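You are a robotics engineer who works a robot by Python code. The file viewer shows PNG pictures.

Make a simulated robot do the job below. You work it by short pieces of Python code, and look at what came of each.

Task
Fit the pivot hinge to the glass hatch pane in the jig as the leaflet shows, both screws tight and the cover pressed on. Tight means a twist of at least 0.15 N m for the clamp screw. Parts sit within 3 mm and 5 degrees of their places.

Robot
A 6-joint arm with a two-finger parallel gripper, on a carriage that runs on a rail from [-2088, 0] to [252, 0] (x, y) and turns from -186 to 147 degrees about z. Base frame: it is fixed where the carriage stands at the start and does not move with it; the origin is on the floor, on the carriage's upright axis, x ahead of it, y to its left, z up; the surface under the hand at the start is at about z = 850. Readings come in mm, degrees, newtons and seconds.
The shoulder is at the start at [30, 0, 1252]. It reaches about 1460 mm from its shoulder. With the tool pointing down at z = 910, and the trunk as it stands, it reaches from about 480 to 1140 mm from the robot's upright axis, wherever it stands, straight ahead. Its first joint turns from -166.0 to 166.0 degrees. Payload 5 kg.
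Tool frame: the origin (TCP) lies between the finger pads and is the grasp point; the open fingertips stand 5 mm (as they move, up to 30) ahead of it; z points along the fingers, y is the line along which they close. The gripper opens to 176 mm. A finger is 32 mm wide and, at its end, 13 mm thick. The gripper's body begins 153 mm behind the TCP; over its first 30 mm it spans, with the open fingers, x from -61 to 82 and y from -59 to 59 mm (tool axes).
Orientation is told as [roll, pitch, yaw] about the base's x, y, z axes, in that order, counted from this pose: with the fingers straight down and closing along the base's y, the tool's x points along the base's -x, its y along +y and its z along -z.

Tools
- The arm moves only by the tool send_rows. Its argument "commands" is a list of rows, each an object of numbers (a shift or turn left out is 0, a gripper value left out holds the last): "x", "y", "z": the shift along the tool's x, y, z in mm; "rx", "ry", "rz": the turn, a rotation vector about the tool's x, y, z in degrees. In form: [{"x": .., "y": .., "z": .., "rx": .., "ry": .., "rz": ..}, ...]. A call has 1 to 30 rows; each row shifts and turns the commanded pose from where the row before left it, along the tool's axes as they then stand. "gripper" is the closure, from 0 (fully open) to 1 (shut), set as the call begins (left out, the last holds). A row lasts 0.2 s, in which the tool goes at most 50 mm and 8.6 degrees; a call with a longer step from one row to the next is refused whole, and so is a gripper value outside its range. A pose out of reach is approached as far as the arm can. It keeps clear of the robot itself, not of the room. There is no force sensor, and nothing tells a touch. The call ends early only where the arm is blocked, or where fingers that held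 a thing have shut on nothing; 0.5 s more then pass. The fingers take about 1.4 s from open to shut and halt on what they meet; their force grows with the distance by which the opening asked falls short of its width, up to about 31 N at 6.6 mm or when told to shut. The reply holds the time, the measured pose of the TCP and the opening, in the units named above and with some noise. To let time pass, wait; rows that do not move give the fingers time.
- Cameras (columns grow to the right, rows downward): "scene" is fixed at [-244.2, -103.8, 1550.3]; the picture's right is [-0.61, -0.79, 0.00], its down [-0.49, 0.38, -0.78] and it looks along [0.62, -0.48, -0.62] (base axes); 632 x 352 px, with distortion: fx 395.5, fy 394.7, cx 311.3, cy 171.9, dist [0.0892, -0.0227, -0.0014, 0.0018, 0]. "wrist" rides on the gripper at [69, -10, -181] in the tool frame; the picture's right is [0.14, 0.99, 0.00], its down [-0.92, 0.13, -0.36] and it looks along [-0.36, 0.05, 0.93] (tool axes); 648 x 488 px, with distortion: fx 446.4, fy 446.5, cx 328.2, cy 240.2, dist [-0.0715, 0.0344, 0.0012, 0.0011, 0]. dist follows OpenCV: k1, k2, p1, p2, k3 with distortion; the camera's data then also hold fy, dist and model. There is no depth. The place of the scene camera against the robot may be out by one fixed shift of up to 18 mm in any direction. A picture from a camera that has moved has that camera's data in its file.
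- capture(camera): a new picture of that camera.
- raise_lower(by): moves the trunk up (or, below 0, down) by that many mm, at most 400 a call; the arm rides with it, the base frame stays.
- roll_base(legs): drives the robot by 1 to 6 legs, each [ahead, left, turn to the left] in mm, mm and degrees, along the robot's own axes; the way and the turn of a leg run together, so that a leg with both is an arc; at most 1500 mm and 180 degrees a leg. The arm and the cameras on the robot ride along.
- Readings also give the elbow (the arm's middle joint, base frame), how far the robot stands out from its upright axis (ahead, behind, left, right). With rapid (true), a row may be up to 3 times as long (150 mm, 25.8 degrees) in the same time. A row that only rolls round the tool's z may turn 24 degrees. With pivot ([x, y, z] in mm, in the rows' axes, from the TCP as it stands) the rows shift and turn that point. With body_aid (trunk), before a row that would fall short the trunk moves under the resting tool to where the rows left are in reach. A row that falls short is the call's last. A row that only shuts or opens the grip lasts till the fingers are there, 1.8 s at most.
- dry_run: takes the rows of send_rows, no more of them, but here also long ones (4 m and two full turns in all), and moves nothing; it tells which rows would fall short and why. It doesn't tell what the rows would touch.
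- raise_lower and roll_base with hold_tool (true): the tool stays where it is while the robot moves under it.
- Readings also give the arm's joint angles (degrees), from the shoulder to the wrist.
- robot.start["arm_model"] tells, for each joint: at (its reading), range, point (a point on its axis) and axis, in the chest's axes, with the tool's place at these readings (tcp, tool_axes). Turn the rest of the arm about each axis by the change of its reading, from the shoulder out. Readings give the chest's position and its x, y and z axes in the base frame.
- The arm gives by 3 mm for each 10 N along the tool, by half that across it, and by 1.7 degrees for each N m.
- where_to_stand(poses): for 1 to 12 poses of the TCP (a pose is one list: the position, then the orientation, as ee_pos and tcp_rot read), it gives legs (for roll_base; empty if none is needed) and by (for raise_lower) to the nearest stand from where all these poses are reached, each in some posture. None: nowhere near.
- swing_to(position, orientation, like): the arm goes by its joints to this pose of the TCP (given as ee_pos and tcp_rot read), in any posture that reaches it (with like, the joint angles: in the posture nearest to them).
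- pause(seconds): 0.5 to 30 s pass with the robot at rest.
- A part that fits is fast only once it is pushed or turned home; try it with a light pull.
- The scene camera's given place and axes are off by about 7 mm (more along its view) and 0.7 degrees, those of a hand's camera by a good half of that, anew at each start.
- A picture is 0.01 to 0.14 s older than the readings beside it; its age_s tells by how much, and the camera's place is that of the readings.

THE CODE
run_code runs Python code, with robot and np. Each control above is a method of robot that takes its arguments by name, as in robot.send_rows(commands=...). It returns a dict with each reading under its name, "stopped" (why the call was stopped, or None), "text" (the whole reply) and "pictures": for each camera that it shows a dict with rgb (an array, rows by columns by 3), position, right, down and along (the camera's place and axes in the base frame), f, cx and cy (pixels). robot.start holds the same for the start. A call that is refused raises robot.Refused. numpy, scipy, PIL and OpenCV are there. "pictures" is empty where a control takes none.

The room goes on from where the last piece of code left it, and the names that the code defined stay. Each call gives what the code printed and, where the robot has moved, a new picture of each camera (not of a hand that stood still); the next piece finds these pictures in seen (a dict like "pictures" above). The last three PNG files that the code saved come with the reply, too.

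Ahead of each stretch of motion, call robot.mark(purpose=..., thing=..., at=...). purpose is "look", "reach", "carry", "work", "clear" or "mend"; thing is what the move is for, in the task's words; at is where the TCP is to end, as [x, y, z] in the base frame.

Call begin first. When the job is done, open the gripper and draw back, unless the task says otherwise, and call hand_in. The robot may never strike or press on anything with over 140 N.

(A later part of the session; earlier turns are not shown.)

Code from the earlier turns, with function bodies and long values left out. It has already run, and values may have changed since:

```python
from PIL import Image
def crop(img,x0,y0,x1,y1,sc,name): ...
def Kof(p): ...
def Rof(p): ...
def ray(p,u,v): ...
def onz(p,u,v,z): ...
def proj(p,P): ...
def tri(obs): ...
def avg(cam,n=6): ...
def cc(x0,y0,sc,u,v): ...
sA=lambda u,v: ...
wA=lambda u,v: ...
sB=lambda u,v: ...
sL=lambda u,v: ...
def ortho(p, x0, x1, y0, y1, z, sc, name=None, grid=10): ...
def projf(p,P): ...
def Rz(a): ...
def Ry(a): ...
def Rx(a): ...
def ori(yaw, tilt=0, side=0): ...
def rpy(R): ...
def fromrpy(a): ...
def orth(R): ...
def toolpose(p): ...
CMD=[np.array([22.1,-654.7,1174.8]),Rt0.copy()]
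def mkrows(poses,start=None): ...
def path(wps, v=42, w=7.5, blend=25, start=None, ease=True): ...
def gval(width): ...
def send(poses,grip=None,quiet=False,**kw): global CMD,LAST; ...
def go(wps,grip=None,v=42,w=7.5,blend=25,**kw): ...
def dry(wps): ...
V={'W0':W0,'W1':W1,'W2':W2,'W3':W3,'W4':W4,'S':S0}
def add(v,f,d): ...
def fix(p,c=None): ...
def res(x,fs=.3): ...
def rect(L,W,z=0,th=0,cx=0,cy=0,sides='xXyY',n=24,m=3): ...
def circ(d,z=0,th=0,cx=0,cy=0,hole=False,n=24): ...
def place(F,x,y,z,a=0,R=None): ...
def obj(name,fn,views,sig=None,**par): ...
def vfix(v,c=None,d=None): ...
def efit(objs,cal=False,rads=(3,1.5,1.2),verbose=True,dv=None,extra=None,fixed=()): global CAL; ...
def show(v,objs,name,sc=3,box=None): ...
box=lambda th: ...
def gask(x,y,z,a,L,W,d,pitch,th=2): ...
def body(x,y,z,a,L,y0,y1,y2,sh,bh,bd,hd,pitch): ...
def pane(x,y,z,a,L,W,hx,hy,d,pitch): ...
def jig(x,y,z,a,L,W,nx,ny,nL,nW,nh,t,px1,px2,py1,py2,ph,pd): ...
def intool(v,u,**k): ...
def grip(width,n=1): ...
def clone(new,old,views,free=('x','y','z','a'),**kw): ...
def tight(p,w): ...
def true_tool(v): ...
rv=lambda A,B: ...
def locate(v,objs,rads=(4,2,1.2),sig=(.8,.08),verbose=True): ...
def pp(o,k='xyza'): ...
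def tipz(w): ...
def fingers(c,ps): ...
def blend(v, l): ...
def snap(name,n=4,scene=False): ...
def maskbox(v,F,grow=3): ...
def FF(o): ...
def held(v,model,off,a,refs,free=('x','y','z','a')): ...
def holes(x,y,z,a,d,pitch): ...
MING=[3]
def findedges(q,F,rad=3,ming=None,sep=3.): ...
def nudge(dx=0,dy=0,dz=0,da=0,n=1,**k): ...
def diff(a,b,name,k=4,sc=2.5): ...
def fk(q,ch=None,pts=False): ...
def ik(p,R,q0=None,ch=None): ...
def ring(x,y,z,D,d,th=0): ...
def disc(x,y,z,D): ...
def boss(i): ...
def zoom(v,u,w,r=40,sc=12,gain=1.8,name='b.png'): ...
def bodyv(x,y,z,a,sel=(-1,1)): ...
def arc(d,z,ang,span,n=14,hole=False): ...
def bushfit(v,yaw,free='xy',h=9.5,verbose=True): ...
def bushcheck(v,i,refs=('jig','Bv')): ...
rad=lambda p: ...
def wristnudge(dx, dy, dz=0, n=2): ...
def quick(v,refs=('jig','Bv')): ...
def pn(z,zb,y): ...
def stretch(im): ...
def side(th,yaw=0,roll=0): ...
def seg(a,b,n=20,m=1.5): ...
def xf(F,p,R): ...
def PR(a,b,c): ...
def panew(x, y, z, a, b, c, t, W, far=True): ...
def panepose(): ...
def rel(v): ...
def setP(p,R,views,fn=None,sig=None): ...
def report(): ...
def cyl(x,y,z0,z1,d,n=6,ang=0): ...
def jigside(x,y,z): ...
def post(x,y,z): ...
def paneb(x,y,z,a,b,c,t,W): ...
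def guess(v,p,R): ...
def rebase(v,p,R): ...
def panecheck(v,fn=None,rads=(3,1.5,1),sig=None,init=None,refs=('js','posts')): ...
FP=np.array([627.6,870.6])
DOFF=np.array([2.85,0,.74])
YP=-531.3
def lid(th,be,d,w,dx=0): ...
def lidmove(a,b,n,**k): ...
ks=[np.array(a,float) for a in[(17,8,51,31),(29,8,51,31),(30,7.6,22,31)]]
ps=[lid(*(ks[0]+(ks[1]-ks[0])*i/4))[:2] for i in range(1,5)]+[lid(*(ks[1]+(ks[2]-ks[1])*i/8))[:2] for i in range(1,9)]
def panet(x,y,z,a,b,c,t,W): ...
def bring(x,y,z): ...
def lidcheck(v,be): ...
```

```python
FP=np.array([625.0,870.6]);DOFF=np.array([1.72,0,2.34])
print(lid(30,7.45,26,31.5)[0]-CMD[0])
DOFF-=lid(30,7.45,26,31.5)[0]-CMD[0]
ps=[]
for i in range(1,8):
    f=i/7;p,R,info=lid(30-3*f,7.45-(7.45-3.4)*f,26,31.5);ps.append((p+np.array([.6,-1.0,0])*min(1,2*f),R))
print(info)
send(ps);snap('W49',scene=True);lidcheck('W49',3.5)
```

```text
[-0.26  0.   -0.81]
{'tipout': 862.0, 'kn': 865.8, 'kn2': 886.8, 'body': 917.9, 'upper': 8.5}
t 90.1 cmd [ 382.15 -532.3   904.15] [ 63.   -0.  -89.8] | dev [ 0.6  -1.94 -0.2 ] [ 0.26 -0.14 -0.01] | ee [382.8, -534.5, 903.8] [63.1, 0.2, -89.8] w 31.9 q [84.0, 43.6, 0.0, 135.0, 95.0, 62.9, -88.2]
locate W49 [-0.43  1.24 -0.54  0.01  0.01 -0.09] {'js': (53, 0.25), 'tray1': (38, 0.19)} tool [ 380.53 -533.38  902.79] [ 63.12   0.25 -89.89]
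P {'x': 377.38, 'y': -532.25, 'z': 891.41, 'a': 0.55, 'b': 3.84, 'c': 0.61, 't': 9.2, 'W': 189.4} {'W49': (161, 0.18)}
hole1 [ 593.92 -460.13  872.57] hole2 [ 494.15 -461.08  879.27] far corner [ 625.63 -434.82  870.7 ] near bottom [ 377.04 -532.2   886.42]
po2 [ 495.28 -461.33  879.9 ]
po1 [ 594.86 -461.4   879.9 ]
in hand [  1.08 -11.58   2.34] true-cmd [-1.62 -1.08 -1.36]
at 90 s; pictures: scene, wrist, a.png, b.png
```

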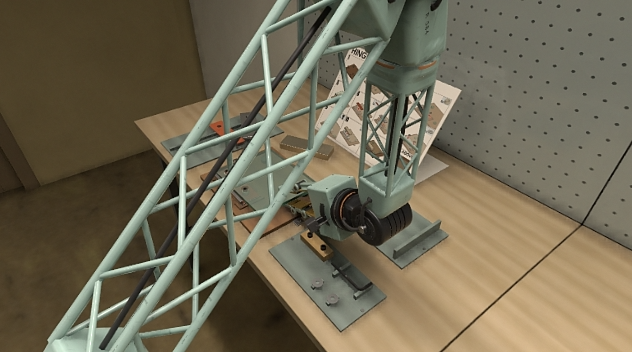

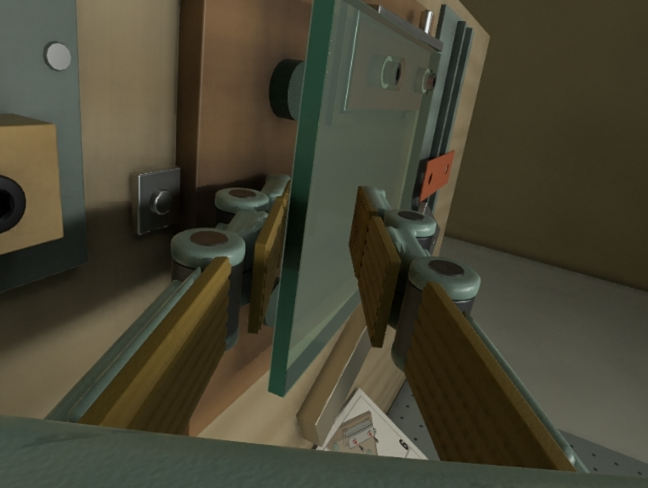

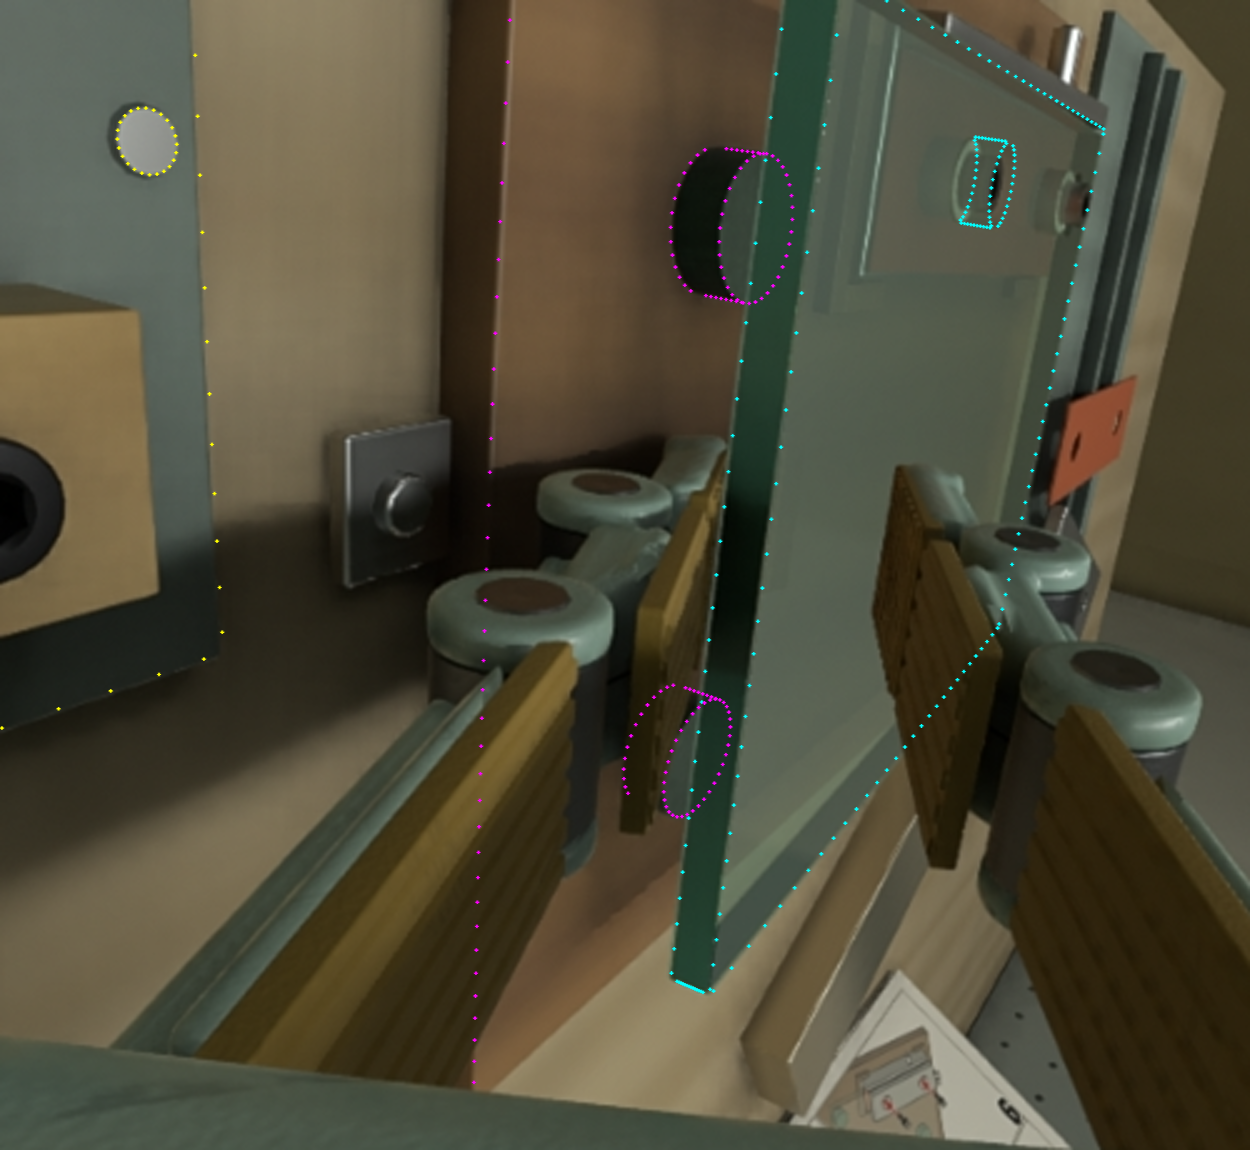

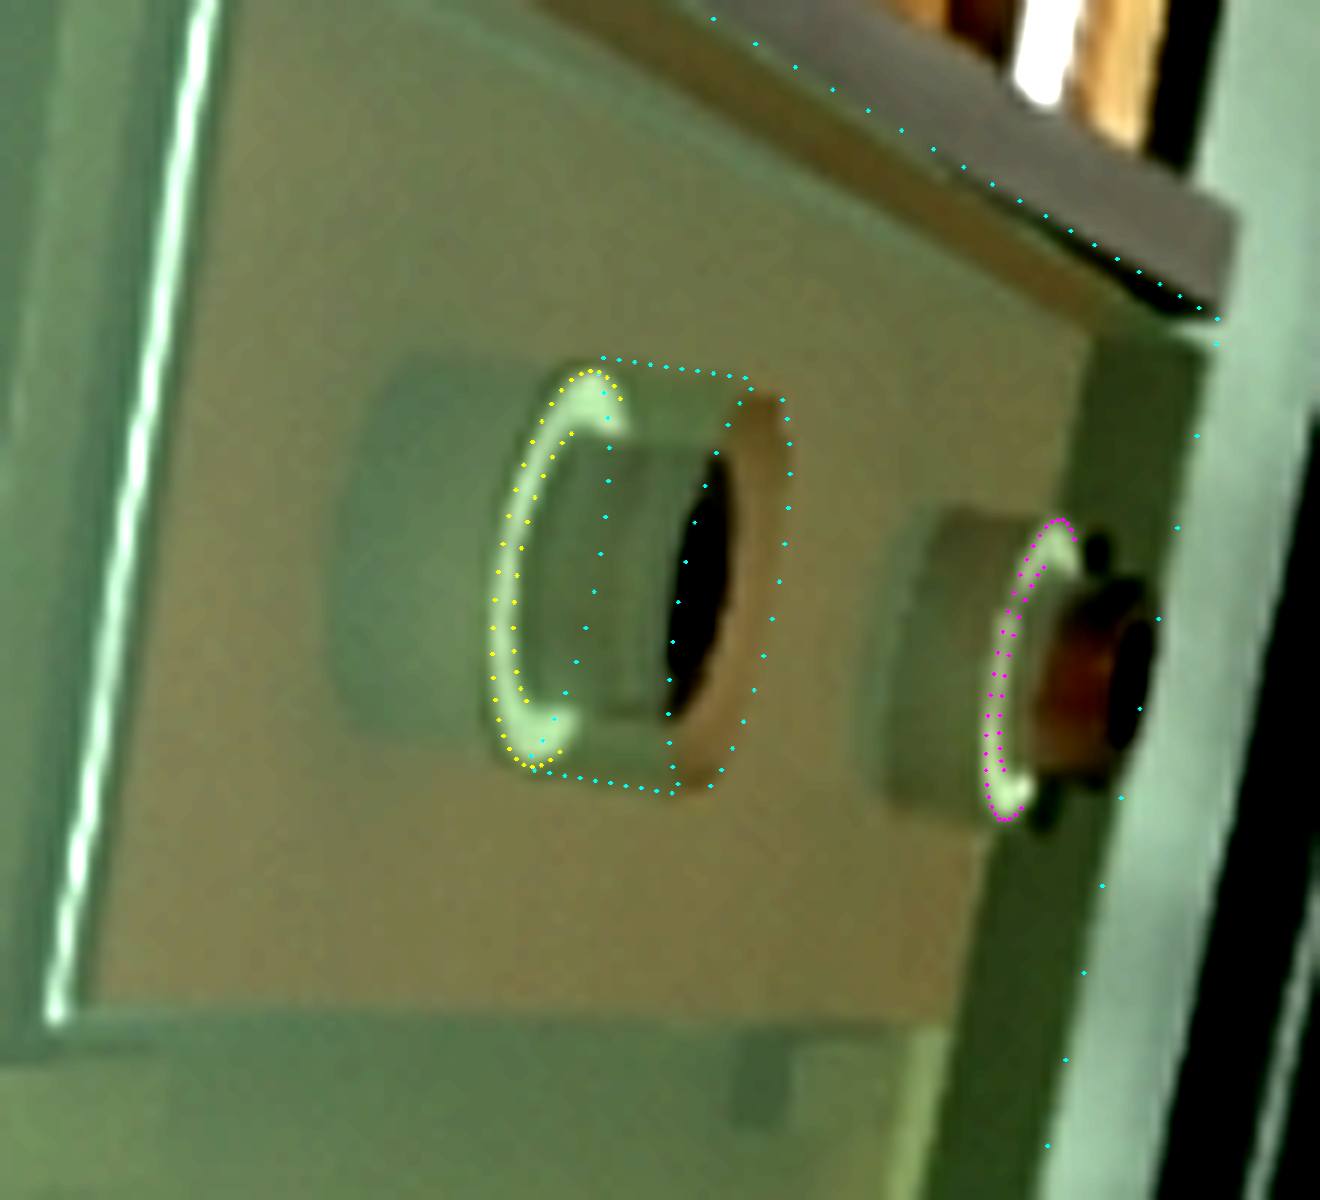

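```python
p,R=CMD;send([(p+np.array(d),R) for d in([.7,0,0],[1.4,0,0],[1.4,0,-1],[1.4,0,-2.2])])
snap('W50');lidcheck('W50',3.3)
```

```text
t 91.2 cmd [ 383.55 -532.3   901.95] [ 63.   -0.  -89.8] | dev [ 0.96 -1.4  -0.6 ] [ 0.11 -0.05 -0.1 ] | ee [384.2, -532.8, 900.6] [63.1, 0.2, -89.7] w 31.9 q [84.0, 43.9, 0.0, 135.0, 95.2, 62.9, -88.6]
locate W50 [-1.4   0.18 -0.42 -0.02  0.01 -0.06] {'js': (44, 0.26), 'tray1': (39, 0.14)} tool [ 381.18 -533.26  900.05] [ 63.06   0.12 -89.9 ]
P {'x': 377.84, 'y': -531.03, 'z': 888.04, 'a': -0.15, 'b': 2.99, 'c': 0.12, 't': 9.2, 'W': 189.4} {'W50': (174, 0.22)}
hole1 [ 595.47 -461.58  871.84] hole2 [ 495.61 -461.32  877.05] far corner [ 627.5  -436.66  870.22] near bottom [ 377.58 -531.02  883.05]
po2 [ 494.77 -461.35  879.9 ]
po1 [ 594.64 -461.34  879.9 ]
in hand [  2.21 -12.22   2.48] true-cmd [-2.37 -0.96 -1.9 ]
at 91 s; pictures: scene, wrist, a.png, b.png
```

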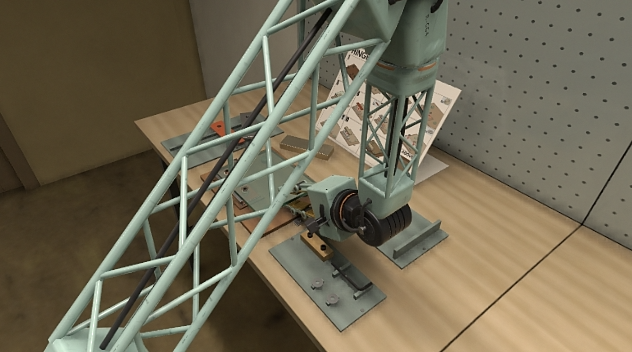

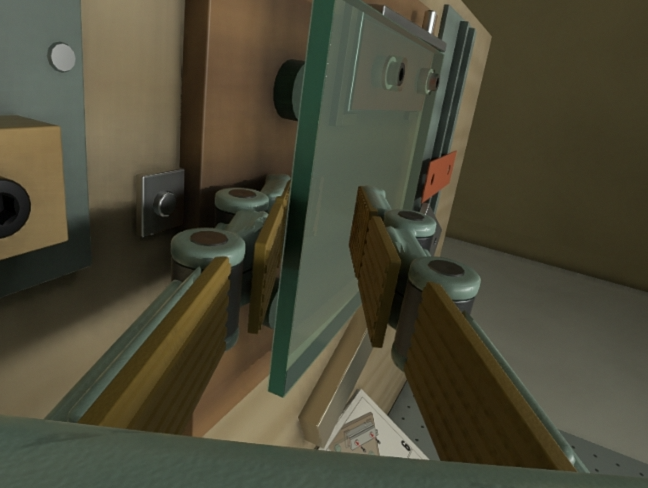

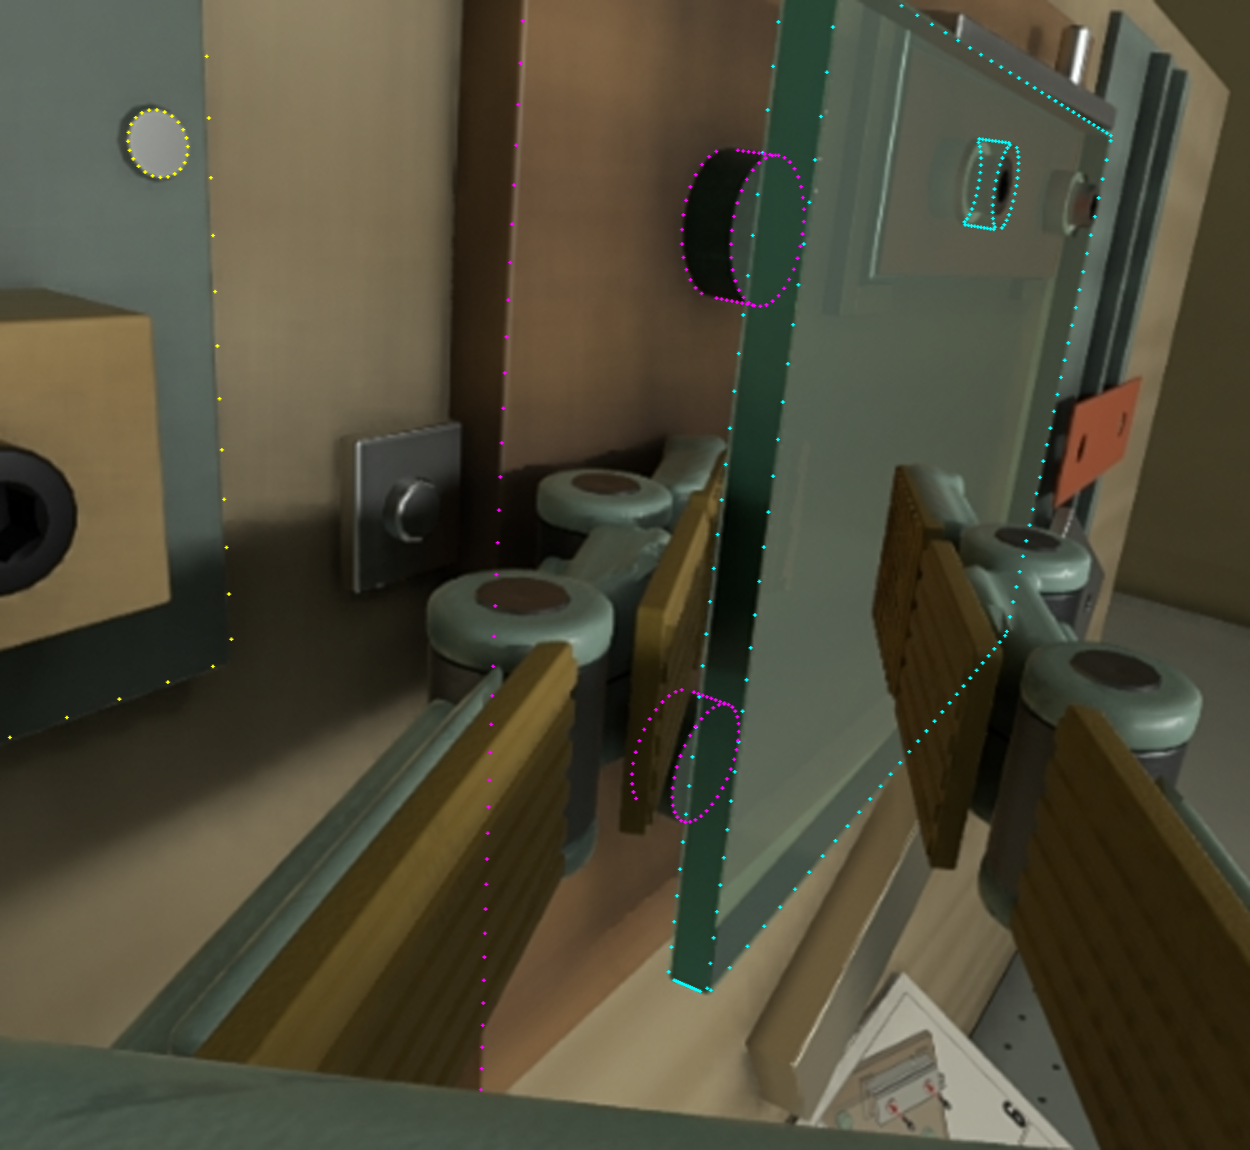

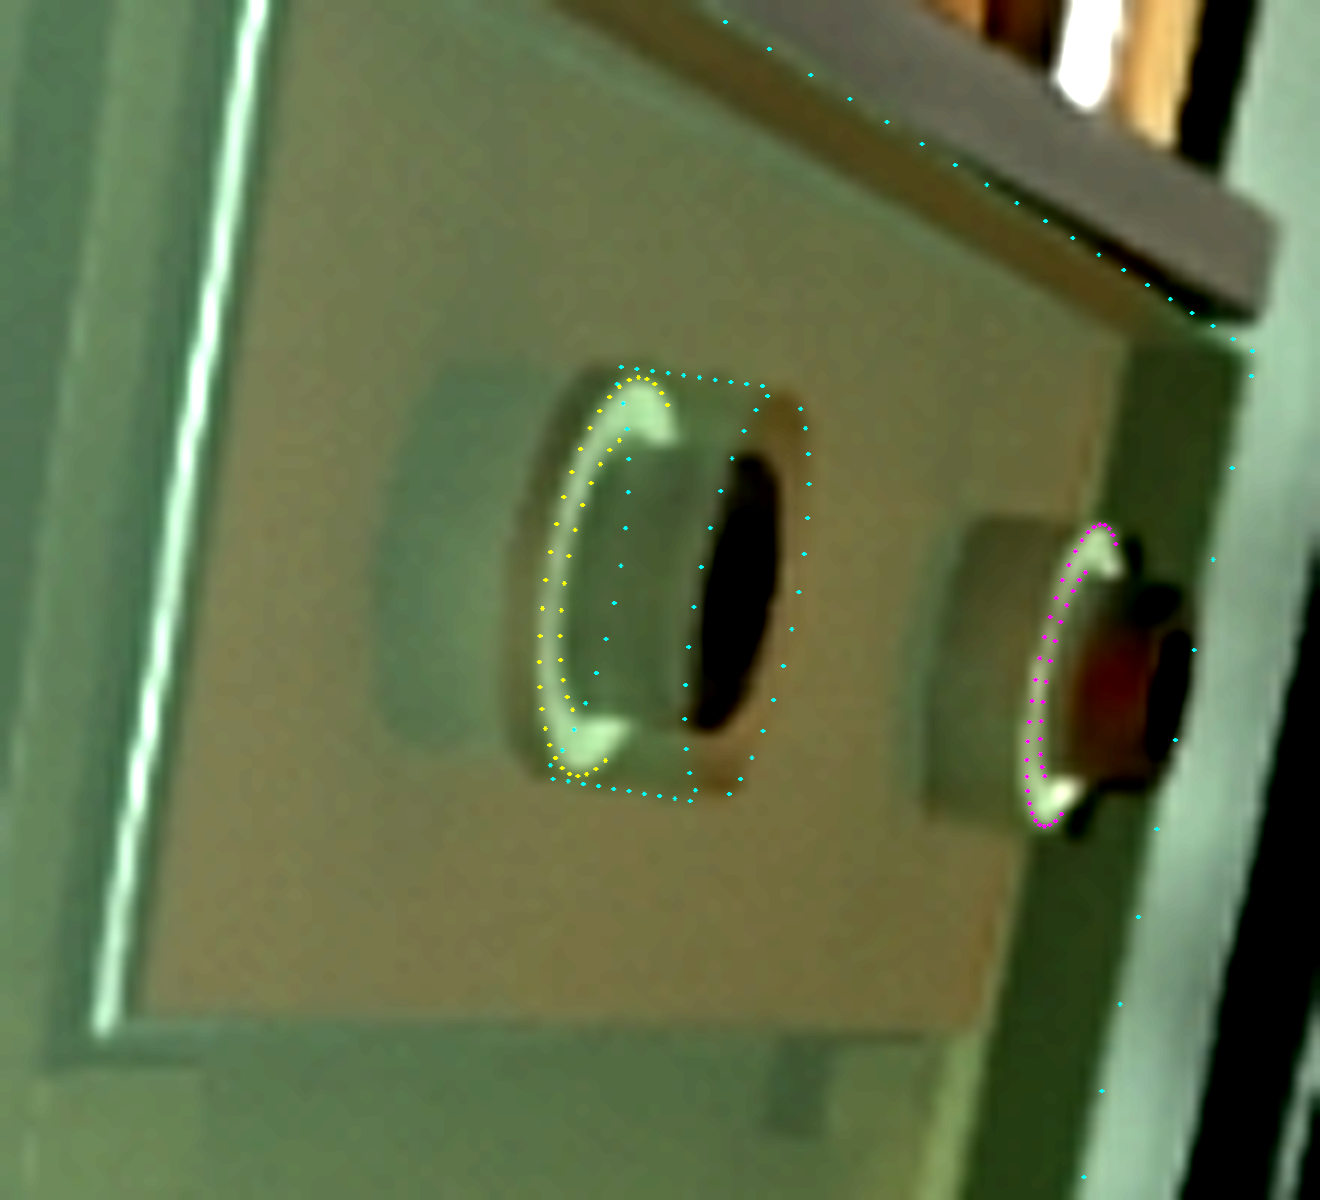

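```python
def tippose(x,zout,th,w=31.9,off=(2.2,0,1.5)):
    t=np.array([np.cos(np.radians(th)),-np.sin(np.radians(th))]);n=np.array([-t[1],t[0]]);tip=np.array([x,zout+13*n[1]]);c=tip-tipz(w)*t+w/2*n
    return np.array([c[0],-532.3,c[1]])+off,side(th,.2)
p,R=true_tool('W50');tip=p+R@[0,-15.95,29.4];print(tip,tippose(tip[0],860.9,27)[0]-CMD[0])
n=12;ps=[tippose(tip[0]+(372-tip[0])*i/n,861.2,27+13*min(1,i/9)) for i in range(1,n+1)]
send(ps);snap('W51',scene=True)
crop(V['W51']['rgb'],0,0,648,488,2.5,'c.png');lidcheck('W51',0)
```

```text
[ 400.16 -533.17  872.51] [-0.16  0.   -0.4 ]
t 93.9 cmd [ 361.91 -532.3   903.79] [ 50.   -0.  -89.8] | dev [-0.88 -1.96  0.54] [-0.18 -0.16 -0.  ] | ee [361.2, -532.0, 904.2] [50.2, -0.2, -89.7] w 30.6 q [81.9, 37.0, 0.0, 134.8, 91.0, 49.5, -79.6]
locate W51 [ 0.3  -0.2  -0.78  0.01 -0.04  0.01] {'js': (13, 0.07), 'tray1': (43, 0.25)} tool [ 359.81 -533.29  903.08] [ 50.22  -0.18 -89.76]
P {'x': 377.03, 'y': -529.77, 'z': 875.9, 'a': -0.55, 'b': -0.25, 'c': -0.09, 't': 9.2, 'W': 189.4} {'W51': (172, 0.16)}
hole1 [ 595.71 -461.88  871.75] hole2 [ 495.72 -460.92  871.31] far corner [ 627.95 -437.19  871.85] near bottom [ 377.05 -529.78  870.9 ]
po2 [ 495.16 -461.19  879.9 ]
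po1 [ 594.78 -461.44  879.9 ]
in hand [ 3.54 -9.85 30.63] true-cmd [-2.1  -0.99 -0.71]
at 94 s; pictures: scene, wrist, c.png, a.png, b.png
```

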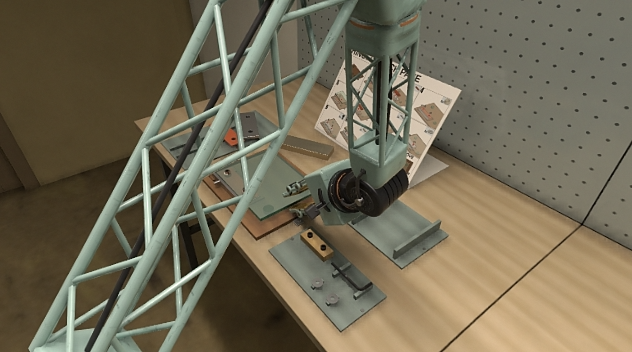

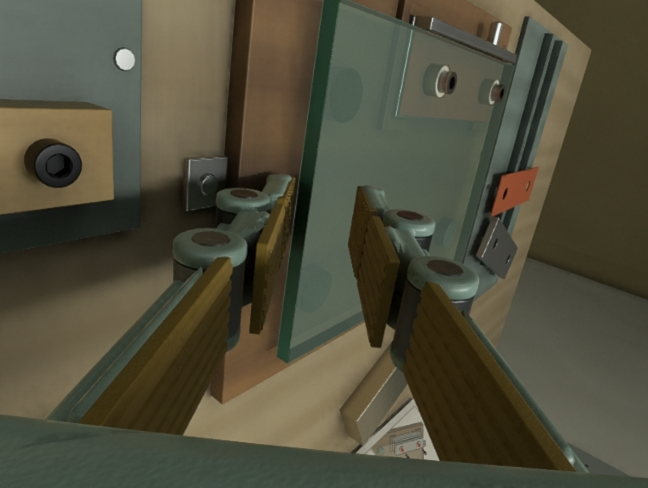

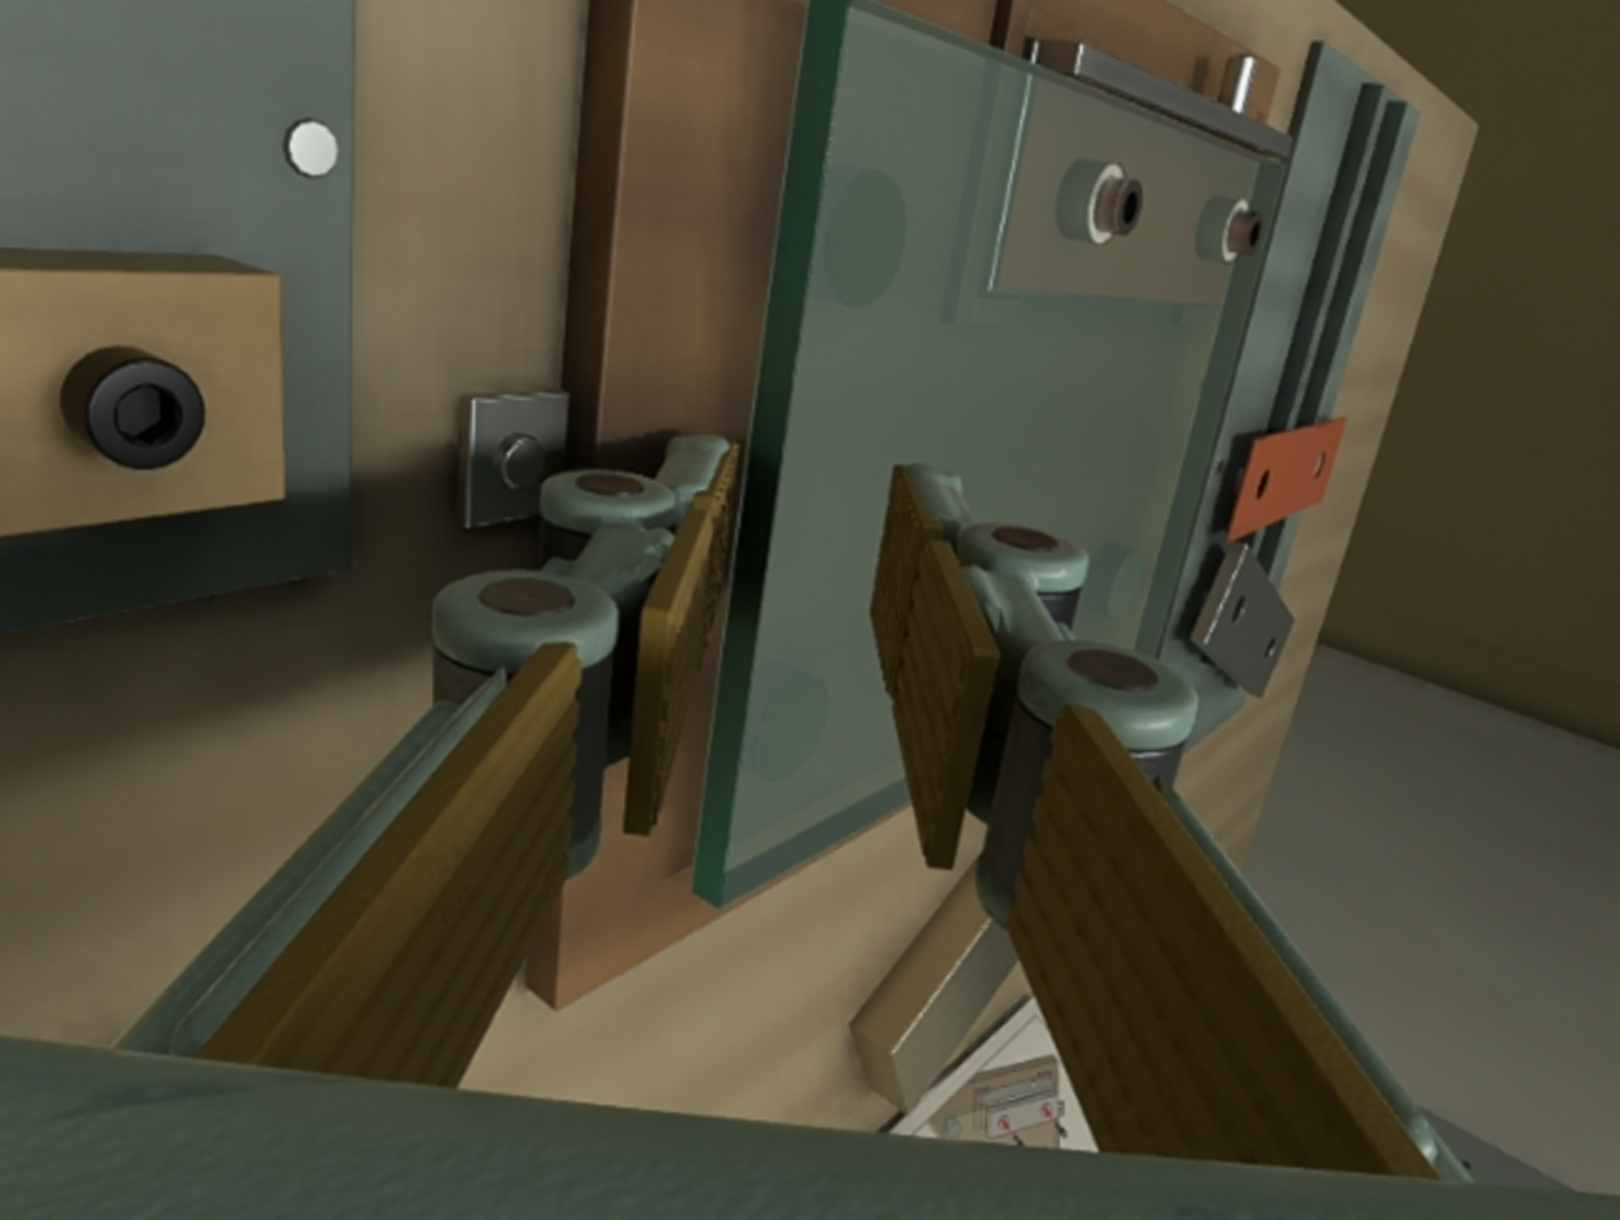

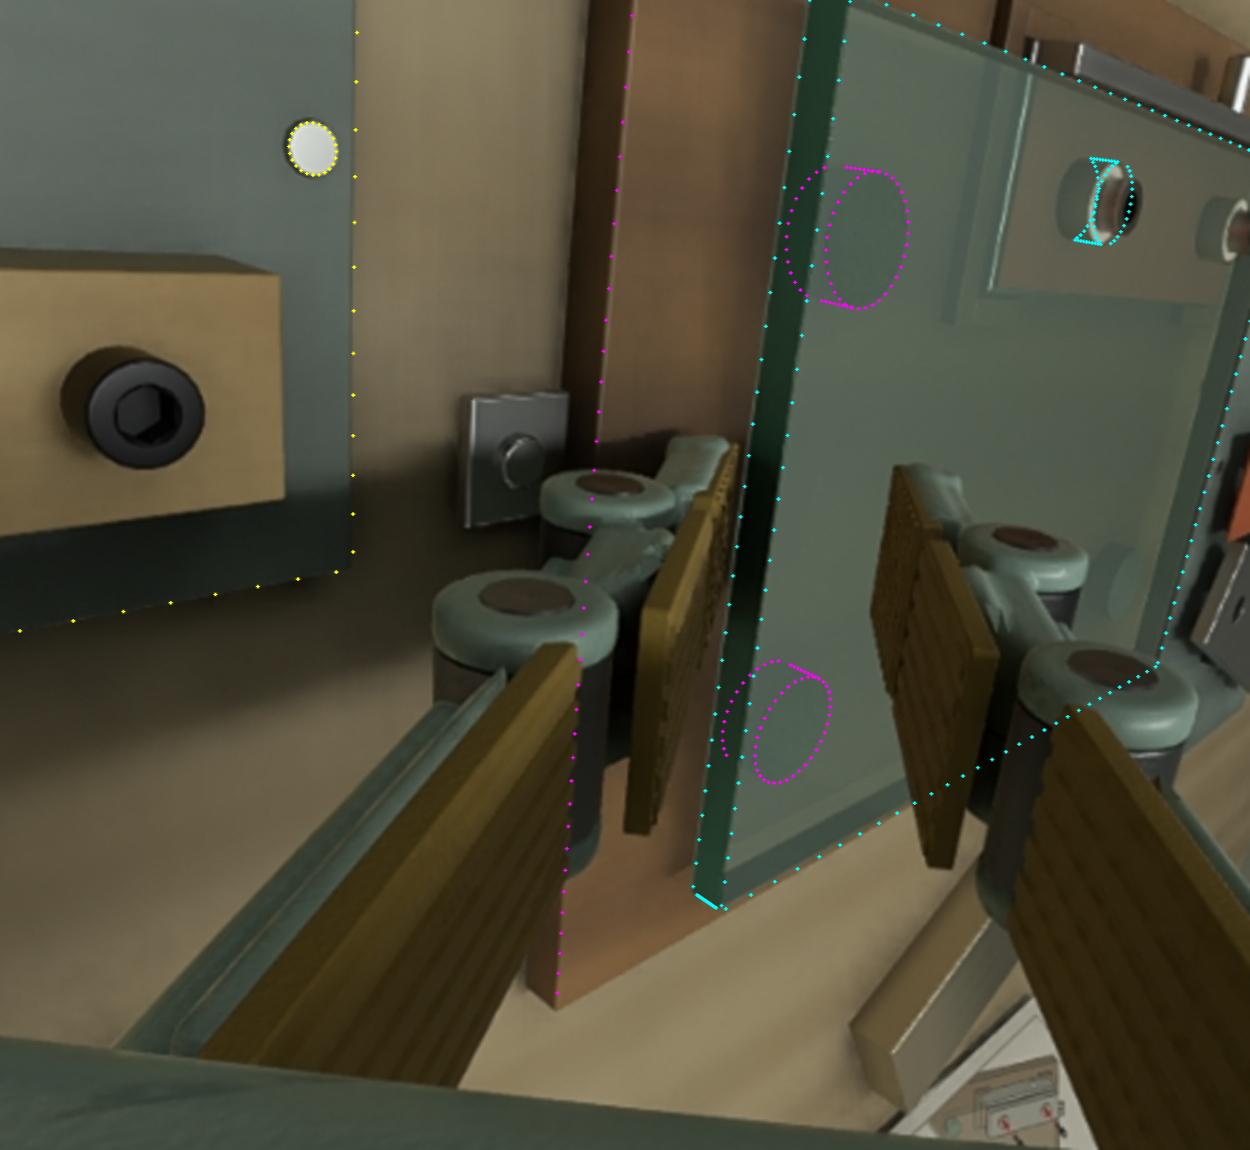

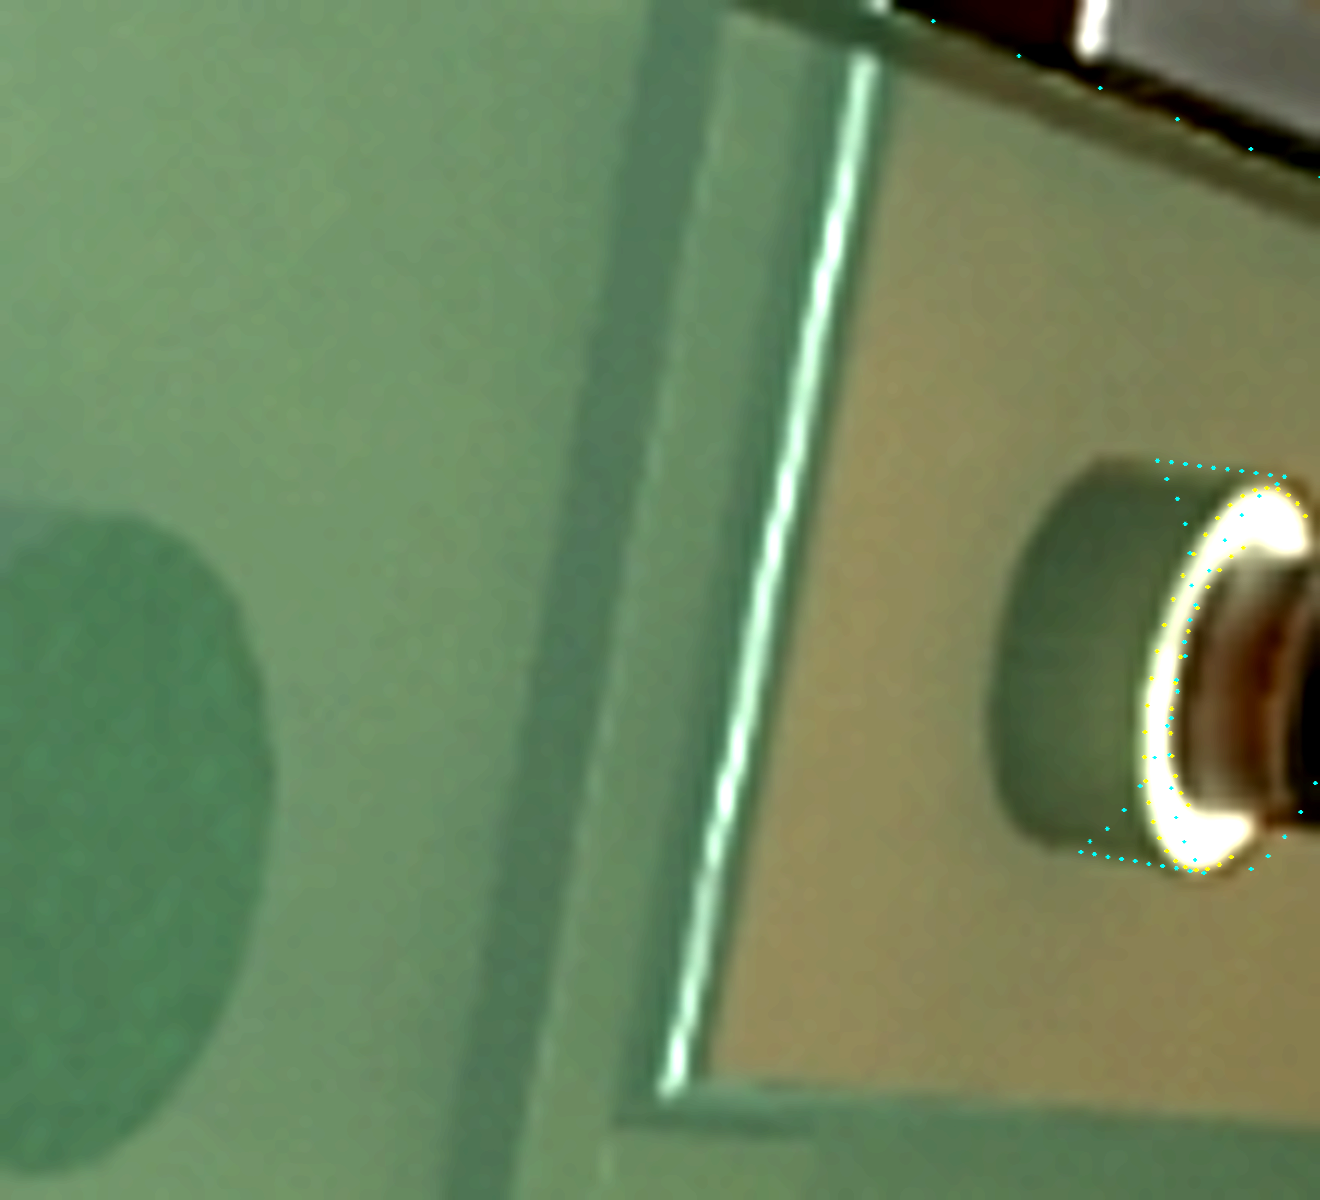

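```python
robot.mark(purpose='work',thing='glass hatch pane',at=[371,-513,907])
p,R=CMD;send([(p+np.array(d),R) for d in([0,7,1],[.5,15,2.5],[2,19,3],[4,19,3],[5.5,19,3],[7,19,3],[8,19,3],[8.8,19,3])])
snap('W52');lidcheck('W52',0)
```

```text
t 95.7 cmd [ 370.71 -513.3   906.79] [ 50.   -0.  -89.8] | dev [-3.25 -1.12  1.26] [-0.24  0.13 -0.1 ] | ee [368.4, -513.4, 907.4] [49.9, -0.2, -89.9] w 31.3 q [80.7, 36.0, 0.0, 137.0, 93.3, 49.1, -81.1]
locate W52 [ 0.65  0.23 -0.71 -0.   -0.01  0.02] {'js': (13, 0.06), 'tray1': (44, 0.15)} tool [ 366.91 -513.63  906.53] [ 49.88  -0.23 -89.88]
P {'x': 379.07, 'y': -530.41, 'z': 875.21, 'a': -0.1, 'b': -0.48, 'c': 0.28, 't': 9.2, 'W': 189.4} {'W52': (174, 0.27)}
hole1 [ 597.22 -460.75  872.36] hole2 [ 497.23 -460.59  871.54] far corner [ 629.26 -435.81  872.75] near bottom [ 379.11 -530.38  870.22]
po2 [ 494.92 -461.05  879.9 ]
po1 [ 594.42 -460.79  879.9 ]
in hand [-16.68 -16.19  29.49] true-cmd [-3.8  -0.33 -0.26]
at 96 s; pictures: scene, wrist, a.png, b.png
```

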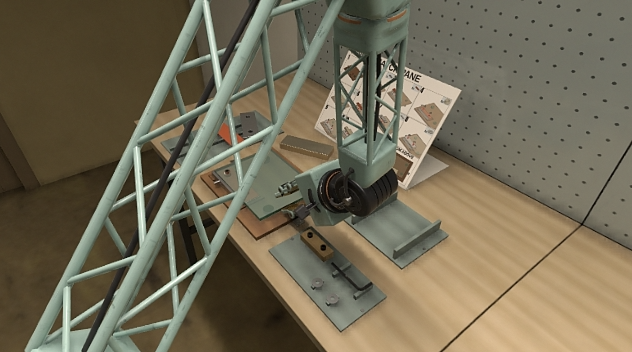

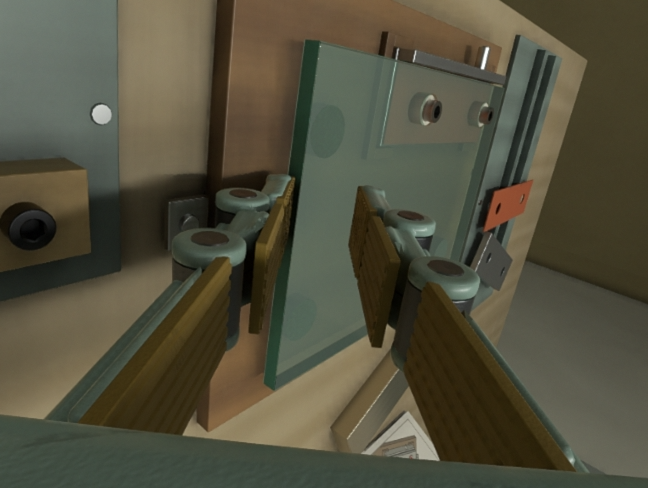

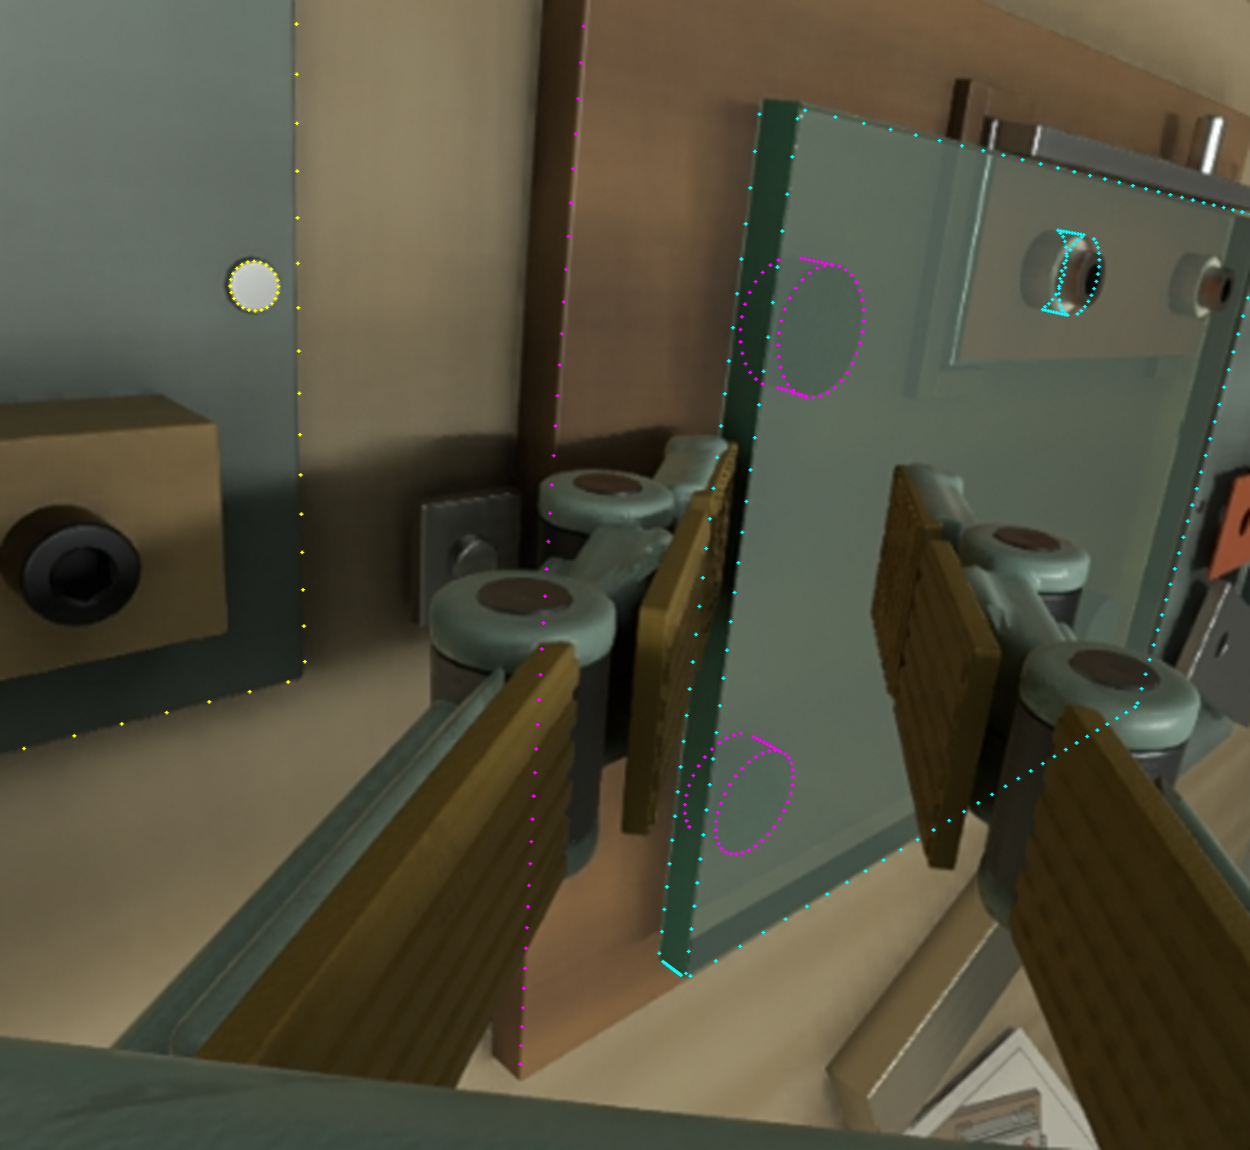

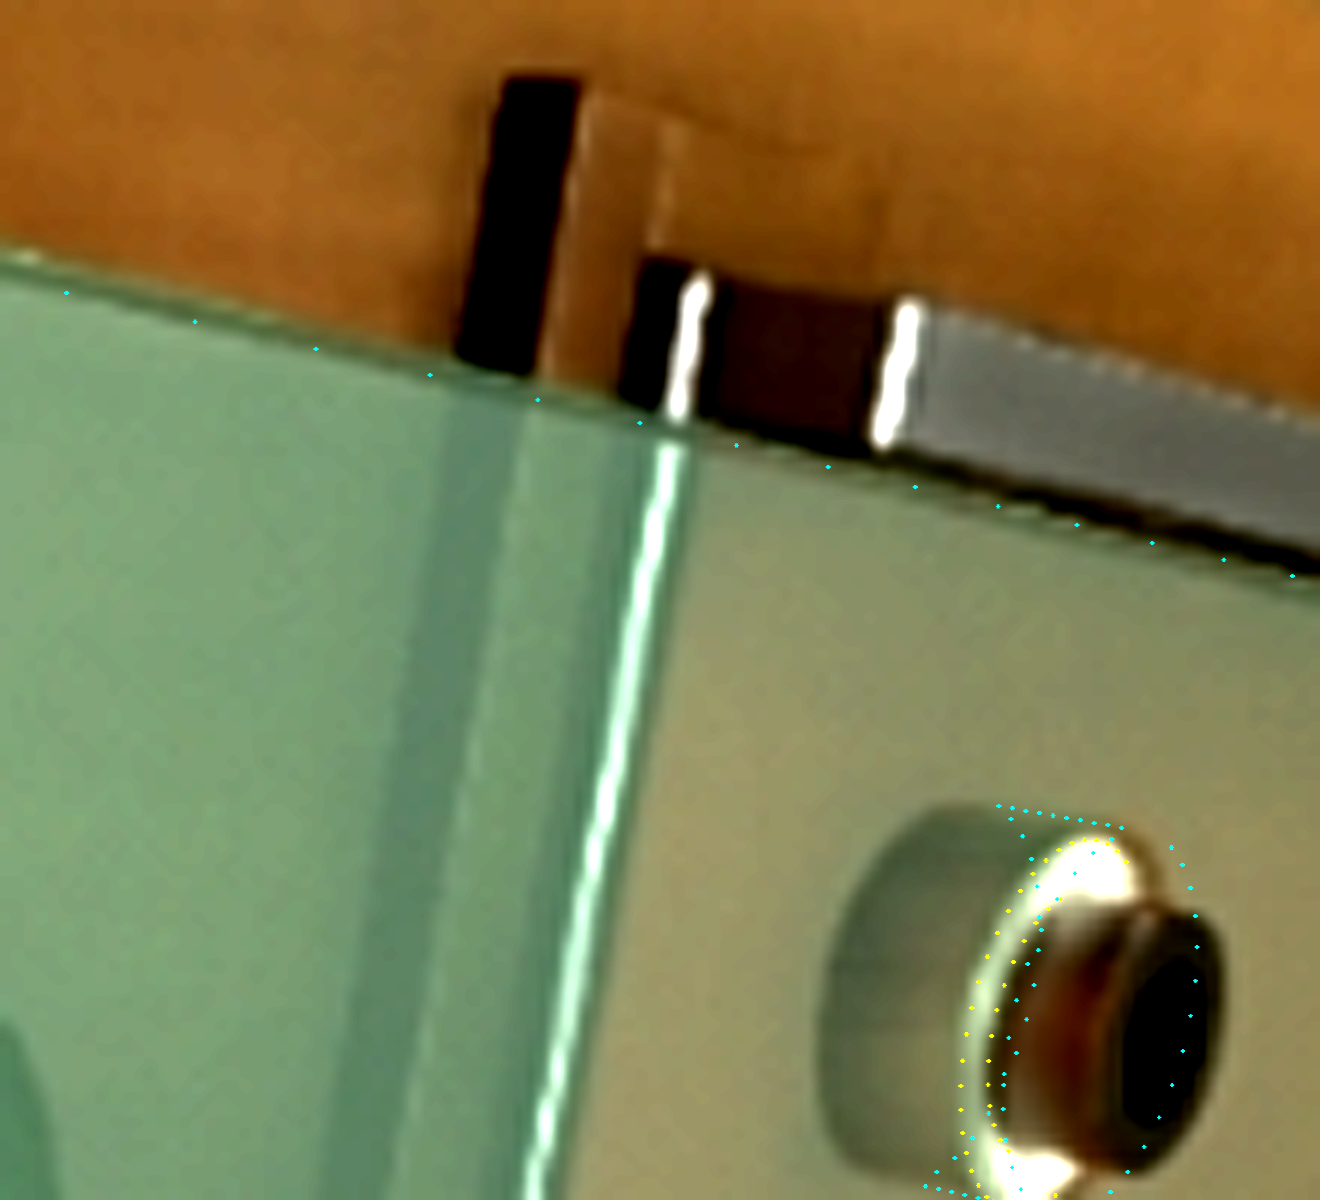

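```python
obj('jall',lambda x,y,z:place([rect(310,250,0,0,n=60,sides='xyY'),circ(27.9,10.6,0,-95,50,n=36),circ(27.9,10.6,0,-95,-65,n=36)],x,y,z),[],**dict(zip('xyz',pp('jig'))))
def flatcheck(v):
    MING[0]=1.2;locate(v,['jall','tray1','blk','gb'],rads=(4,2,1.2),sig=(.8,.08))
    obj('P',lambda x,y,a:xf([seg([0,-94.7,4.6],[0,94.7,4.6],30),seg([0,-94.7,-4.6],[0,94.7,-4.6],30),seg([0,-94.7,-4.6],[0,-94.7,4.6],10),seg([0,94.7,-4.6],[0,94.7,4.6],10),seg([0,-94.7,4.8],[250,-94.7,4.8],30),place([arc(20.8,-5,180,70)],118,70,0),place([arc(20.8,-5,180,70)],218,70,0)],[x,y,875.5],Rz(a)),[v],x=377.5,y=-530.7,a=-.2);efit(['P'],rads=(3,1.5,1))
    obj('bh',lambda x,y,a:place([circ(8.05,0,0,-50,0),circ(8.05,0,0,50,0)]+[place([arc(14,0,0,100)],s*50,0,0)[:,:7] for s in(-1,1)],x,y,886.4,a),[v],x=545.6,y=-461.2,a=0);efit(['bh'],rads=(2,1));MING[0]=3
    show(v,['P','bh','jall'],'a.png',3,(180,0,560,440))
flatcheck('W51');flatcheck('W52')
```

```text
locate W51 [ 0.01 -0.24 -0.39 -0.03 -0.1   0.01] {'jall': (120, 0.09), 'tray1': (45, 0.25), 'blk': (47, 0.14), 'gb': (60, 0.12)} tool [ 359.62 -533.42  903.66] [ 50.27  -0.22 -89.77]
P {'x': 377.82, 'y': -531.12, 'a': -0.33} {'W51': (98, 0.41)}
bh {'x': 546.48, 'y': -461.4, 'a': -0.02} {'W51': (71, 0.17)}
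locate W52 [ 0.25  0.18 -0.2   0.01 -0.07 -0.04] {'jall': (141, 0.13), 'tray1': (44, 0.44), 'blk': (41, 0.12), 'gb': (61, 0.13)} tool [ 366.57 -513.81  907.2 ] [ 49.95  -0.22 -89.94]
P {'x': 379.09, 'y': -530.85, 'a': -0.22} {'W52': (101, 0.18)}
bh {'x': 546.44, 'y': -461.4, 'a': -0.15} {'W52': (71, 0.16)}
at 96 s; pictures: a.png
```

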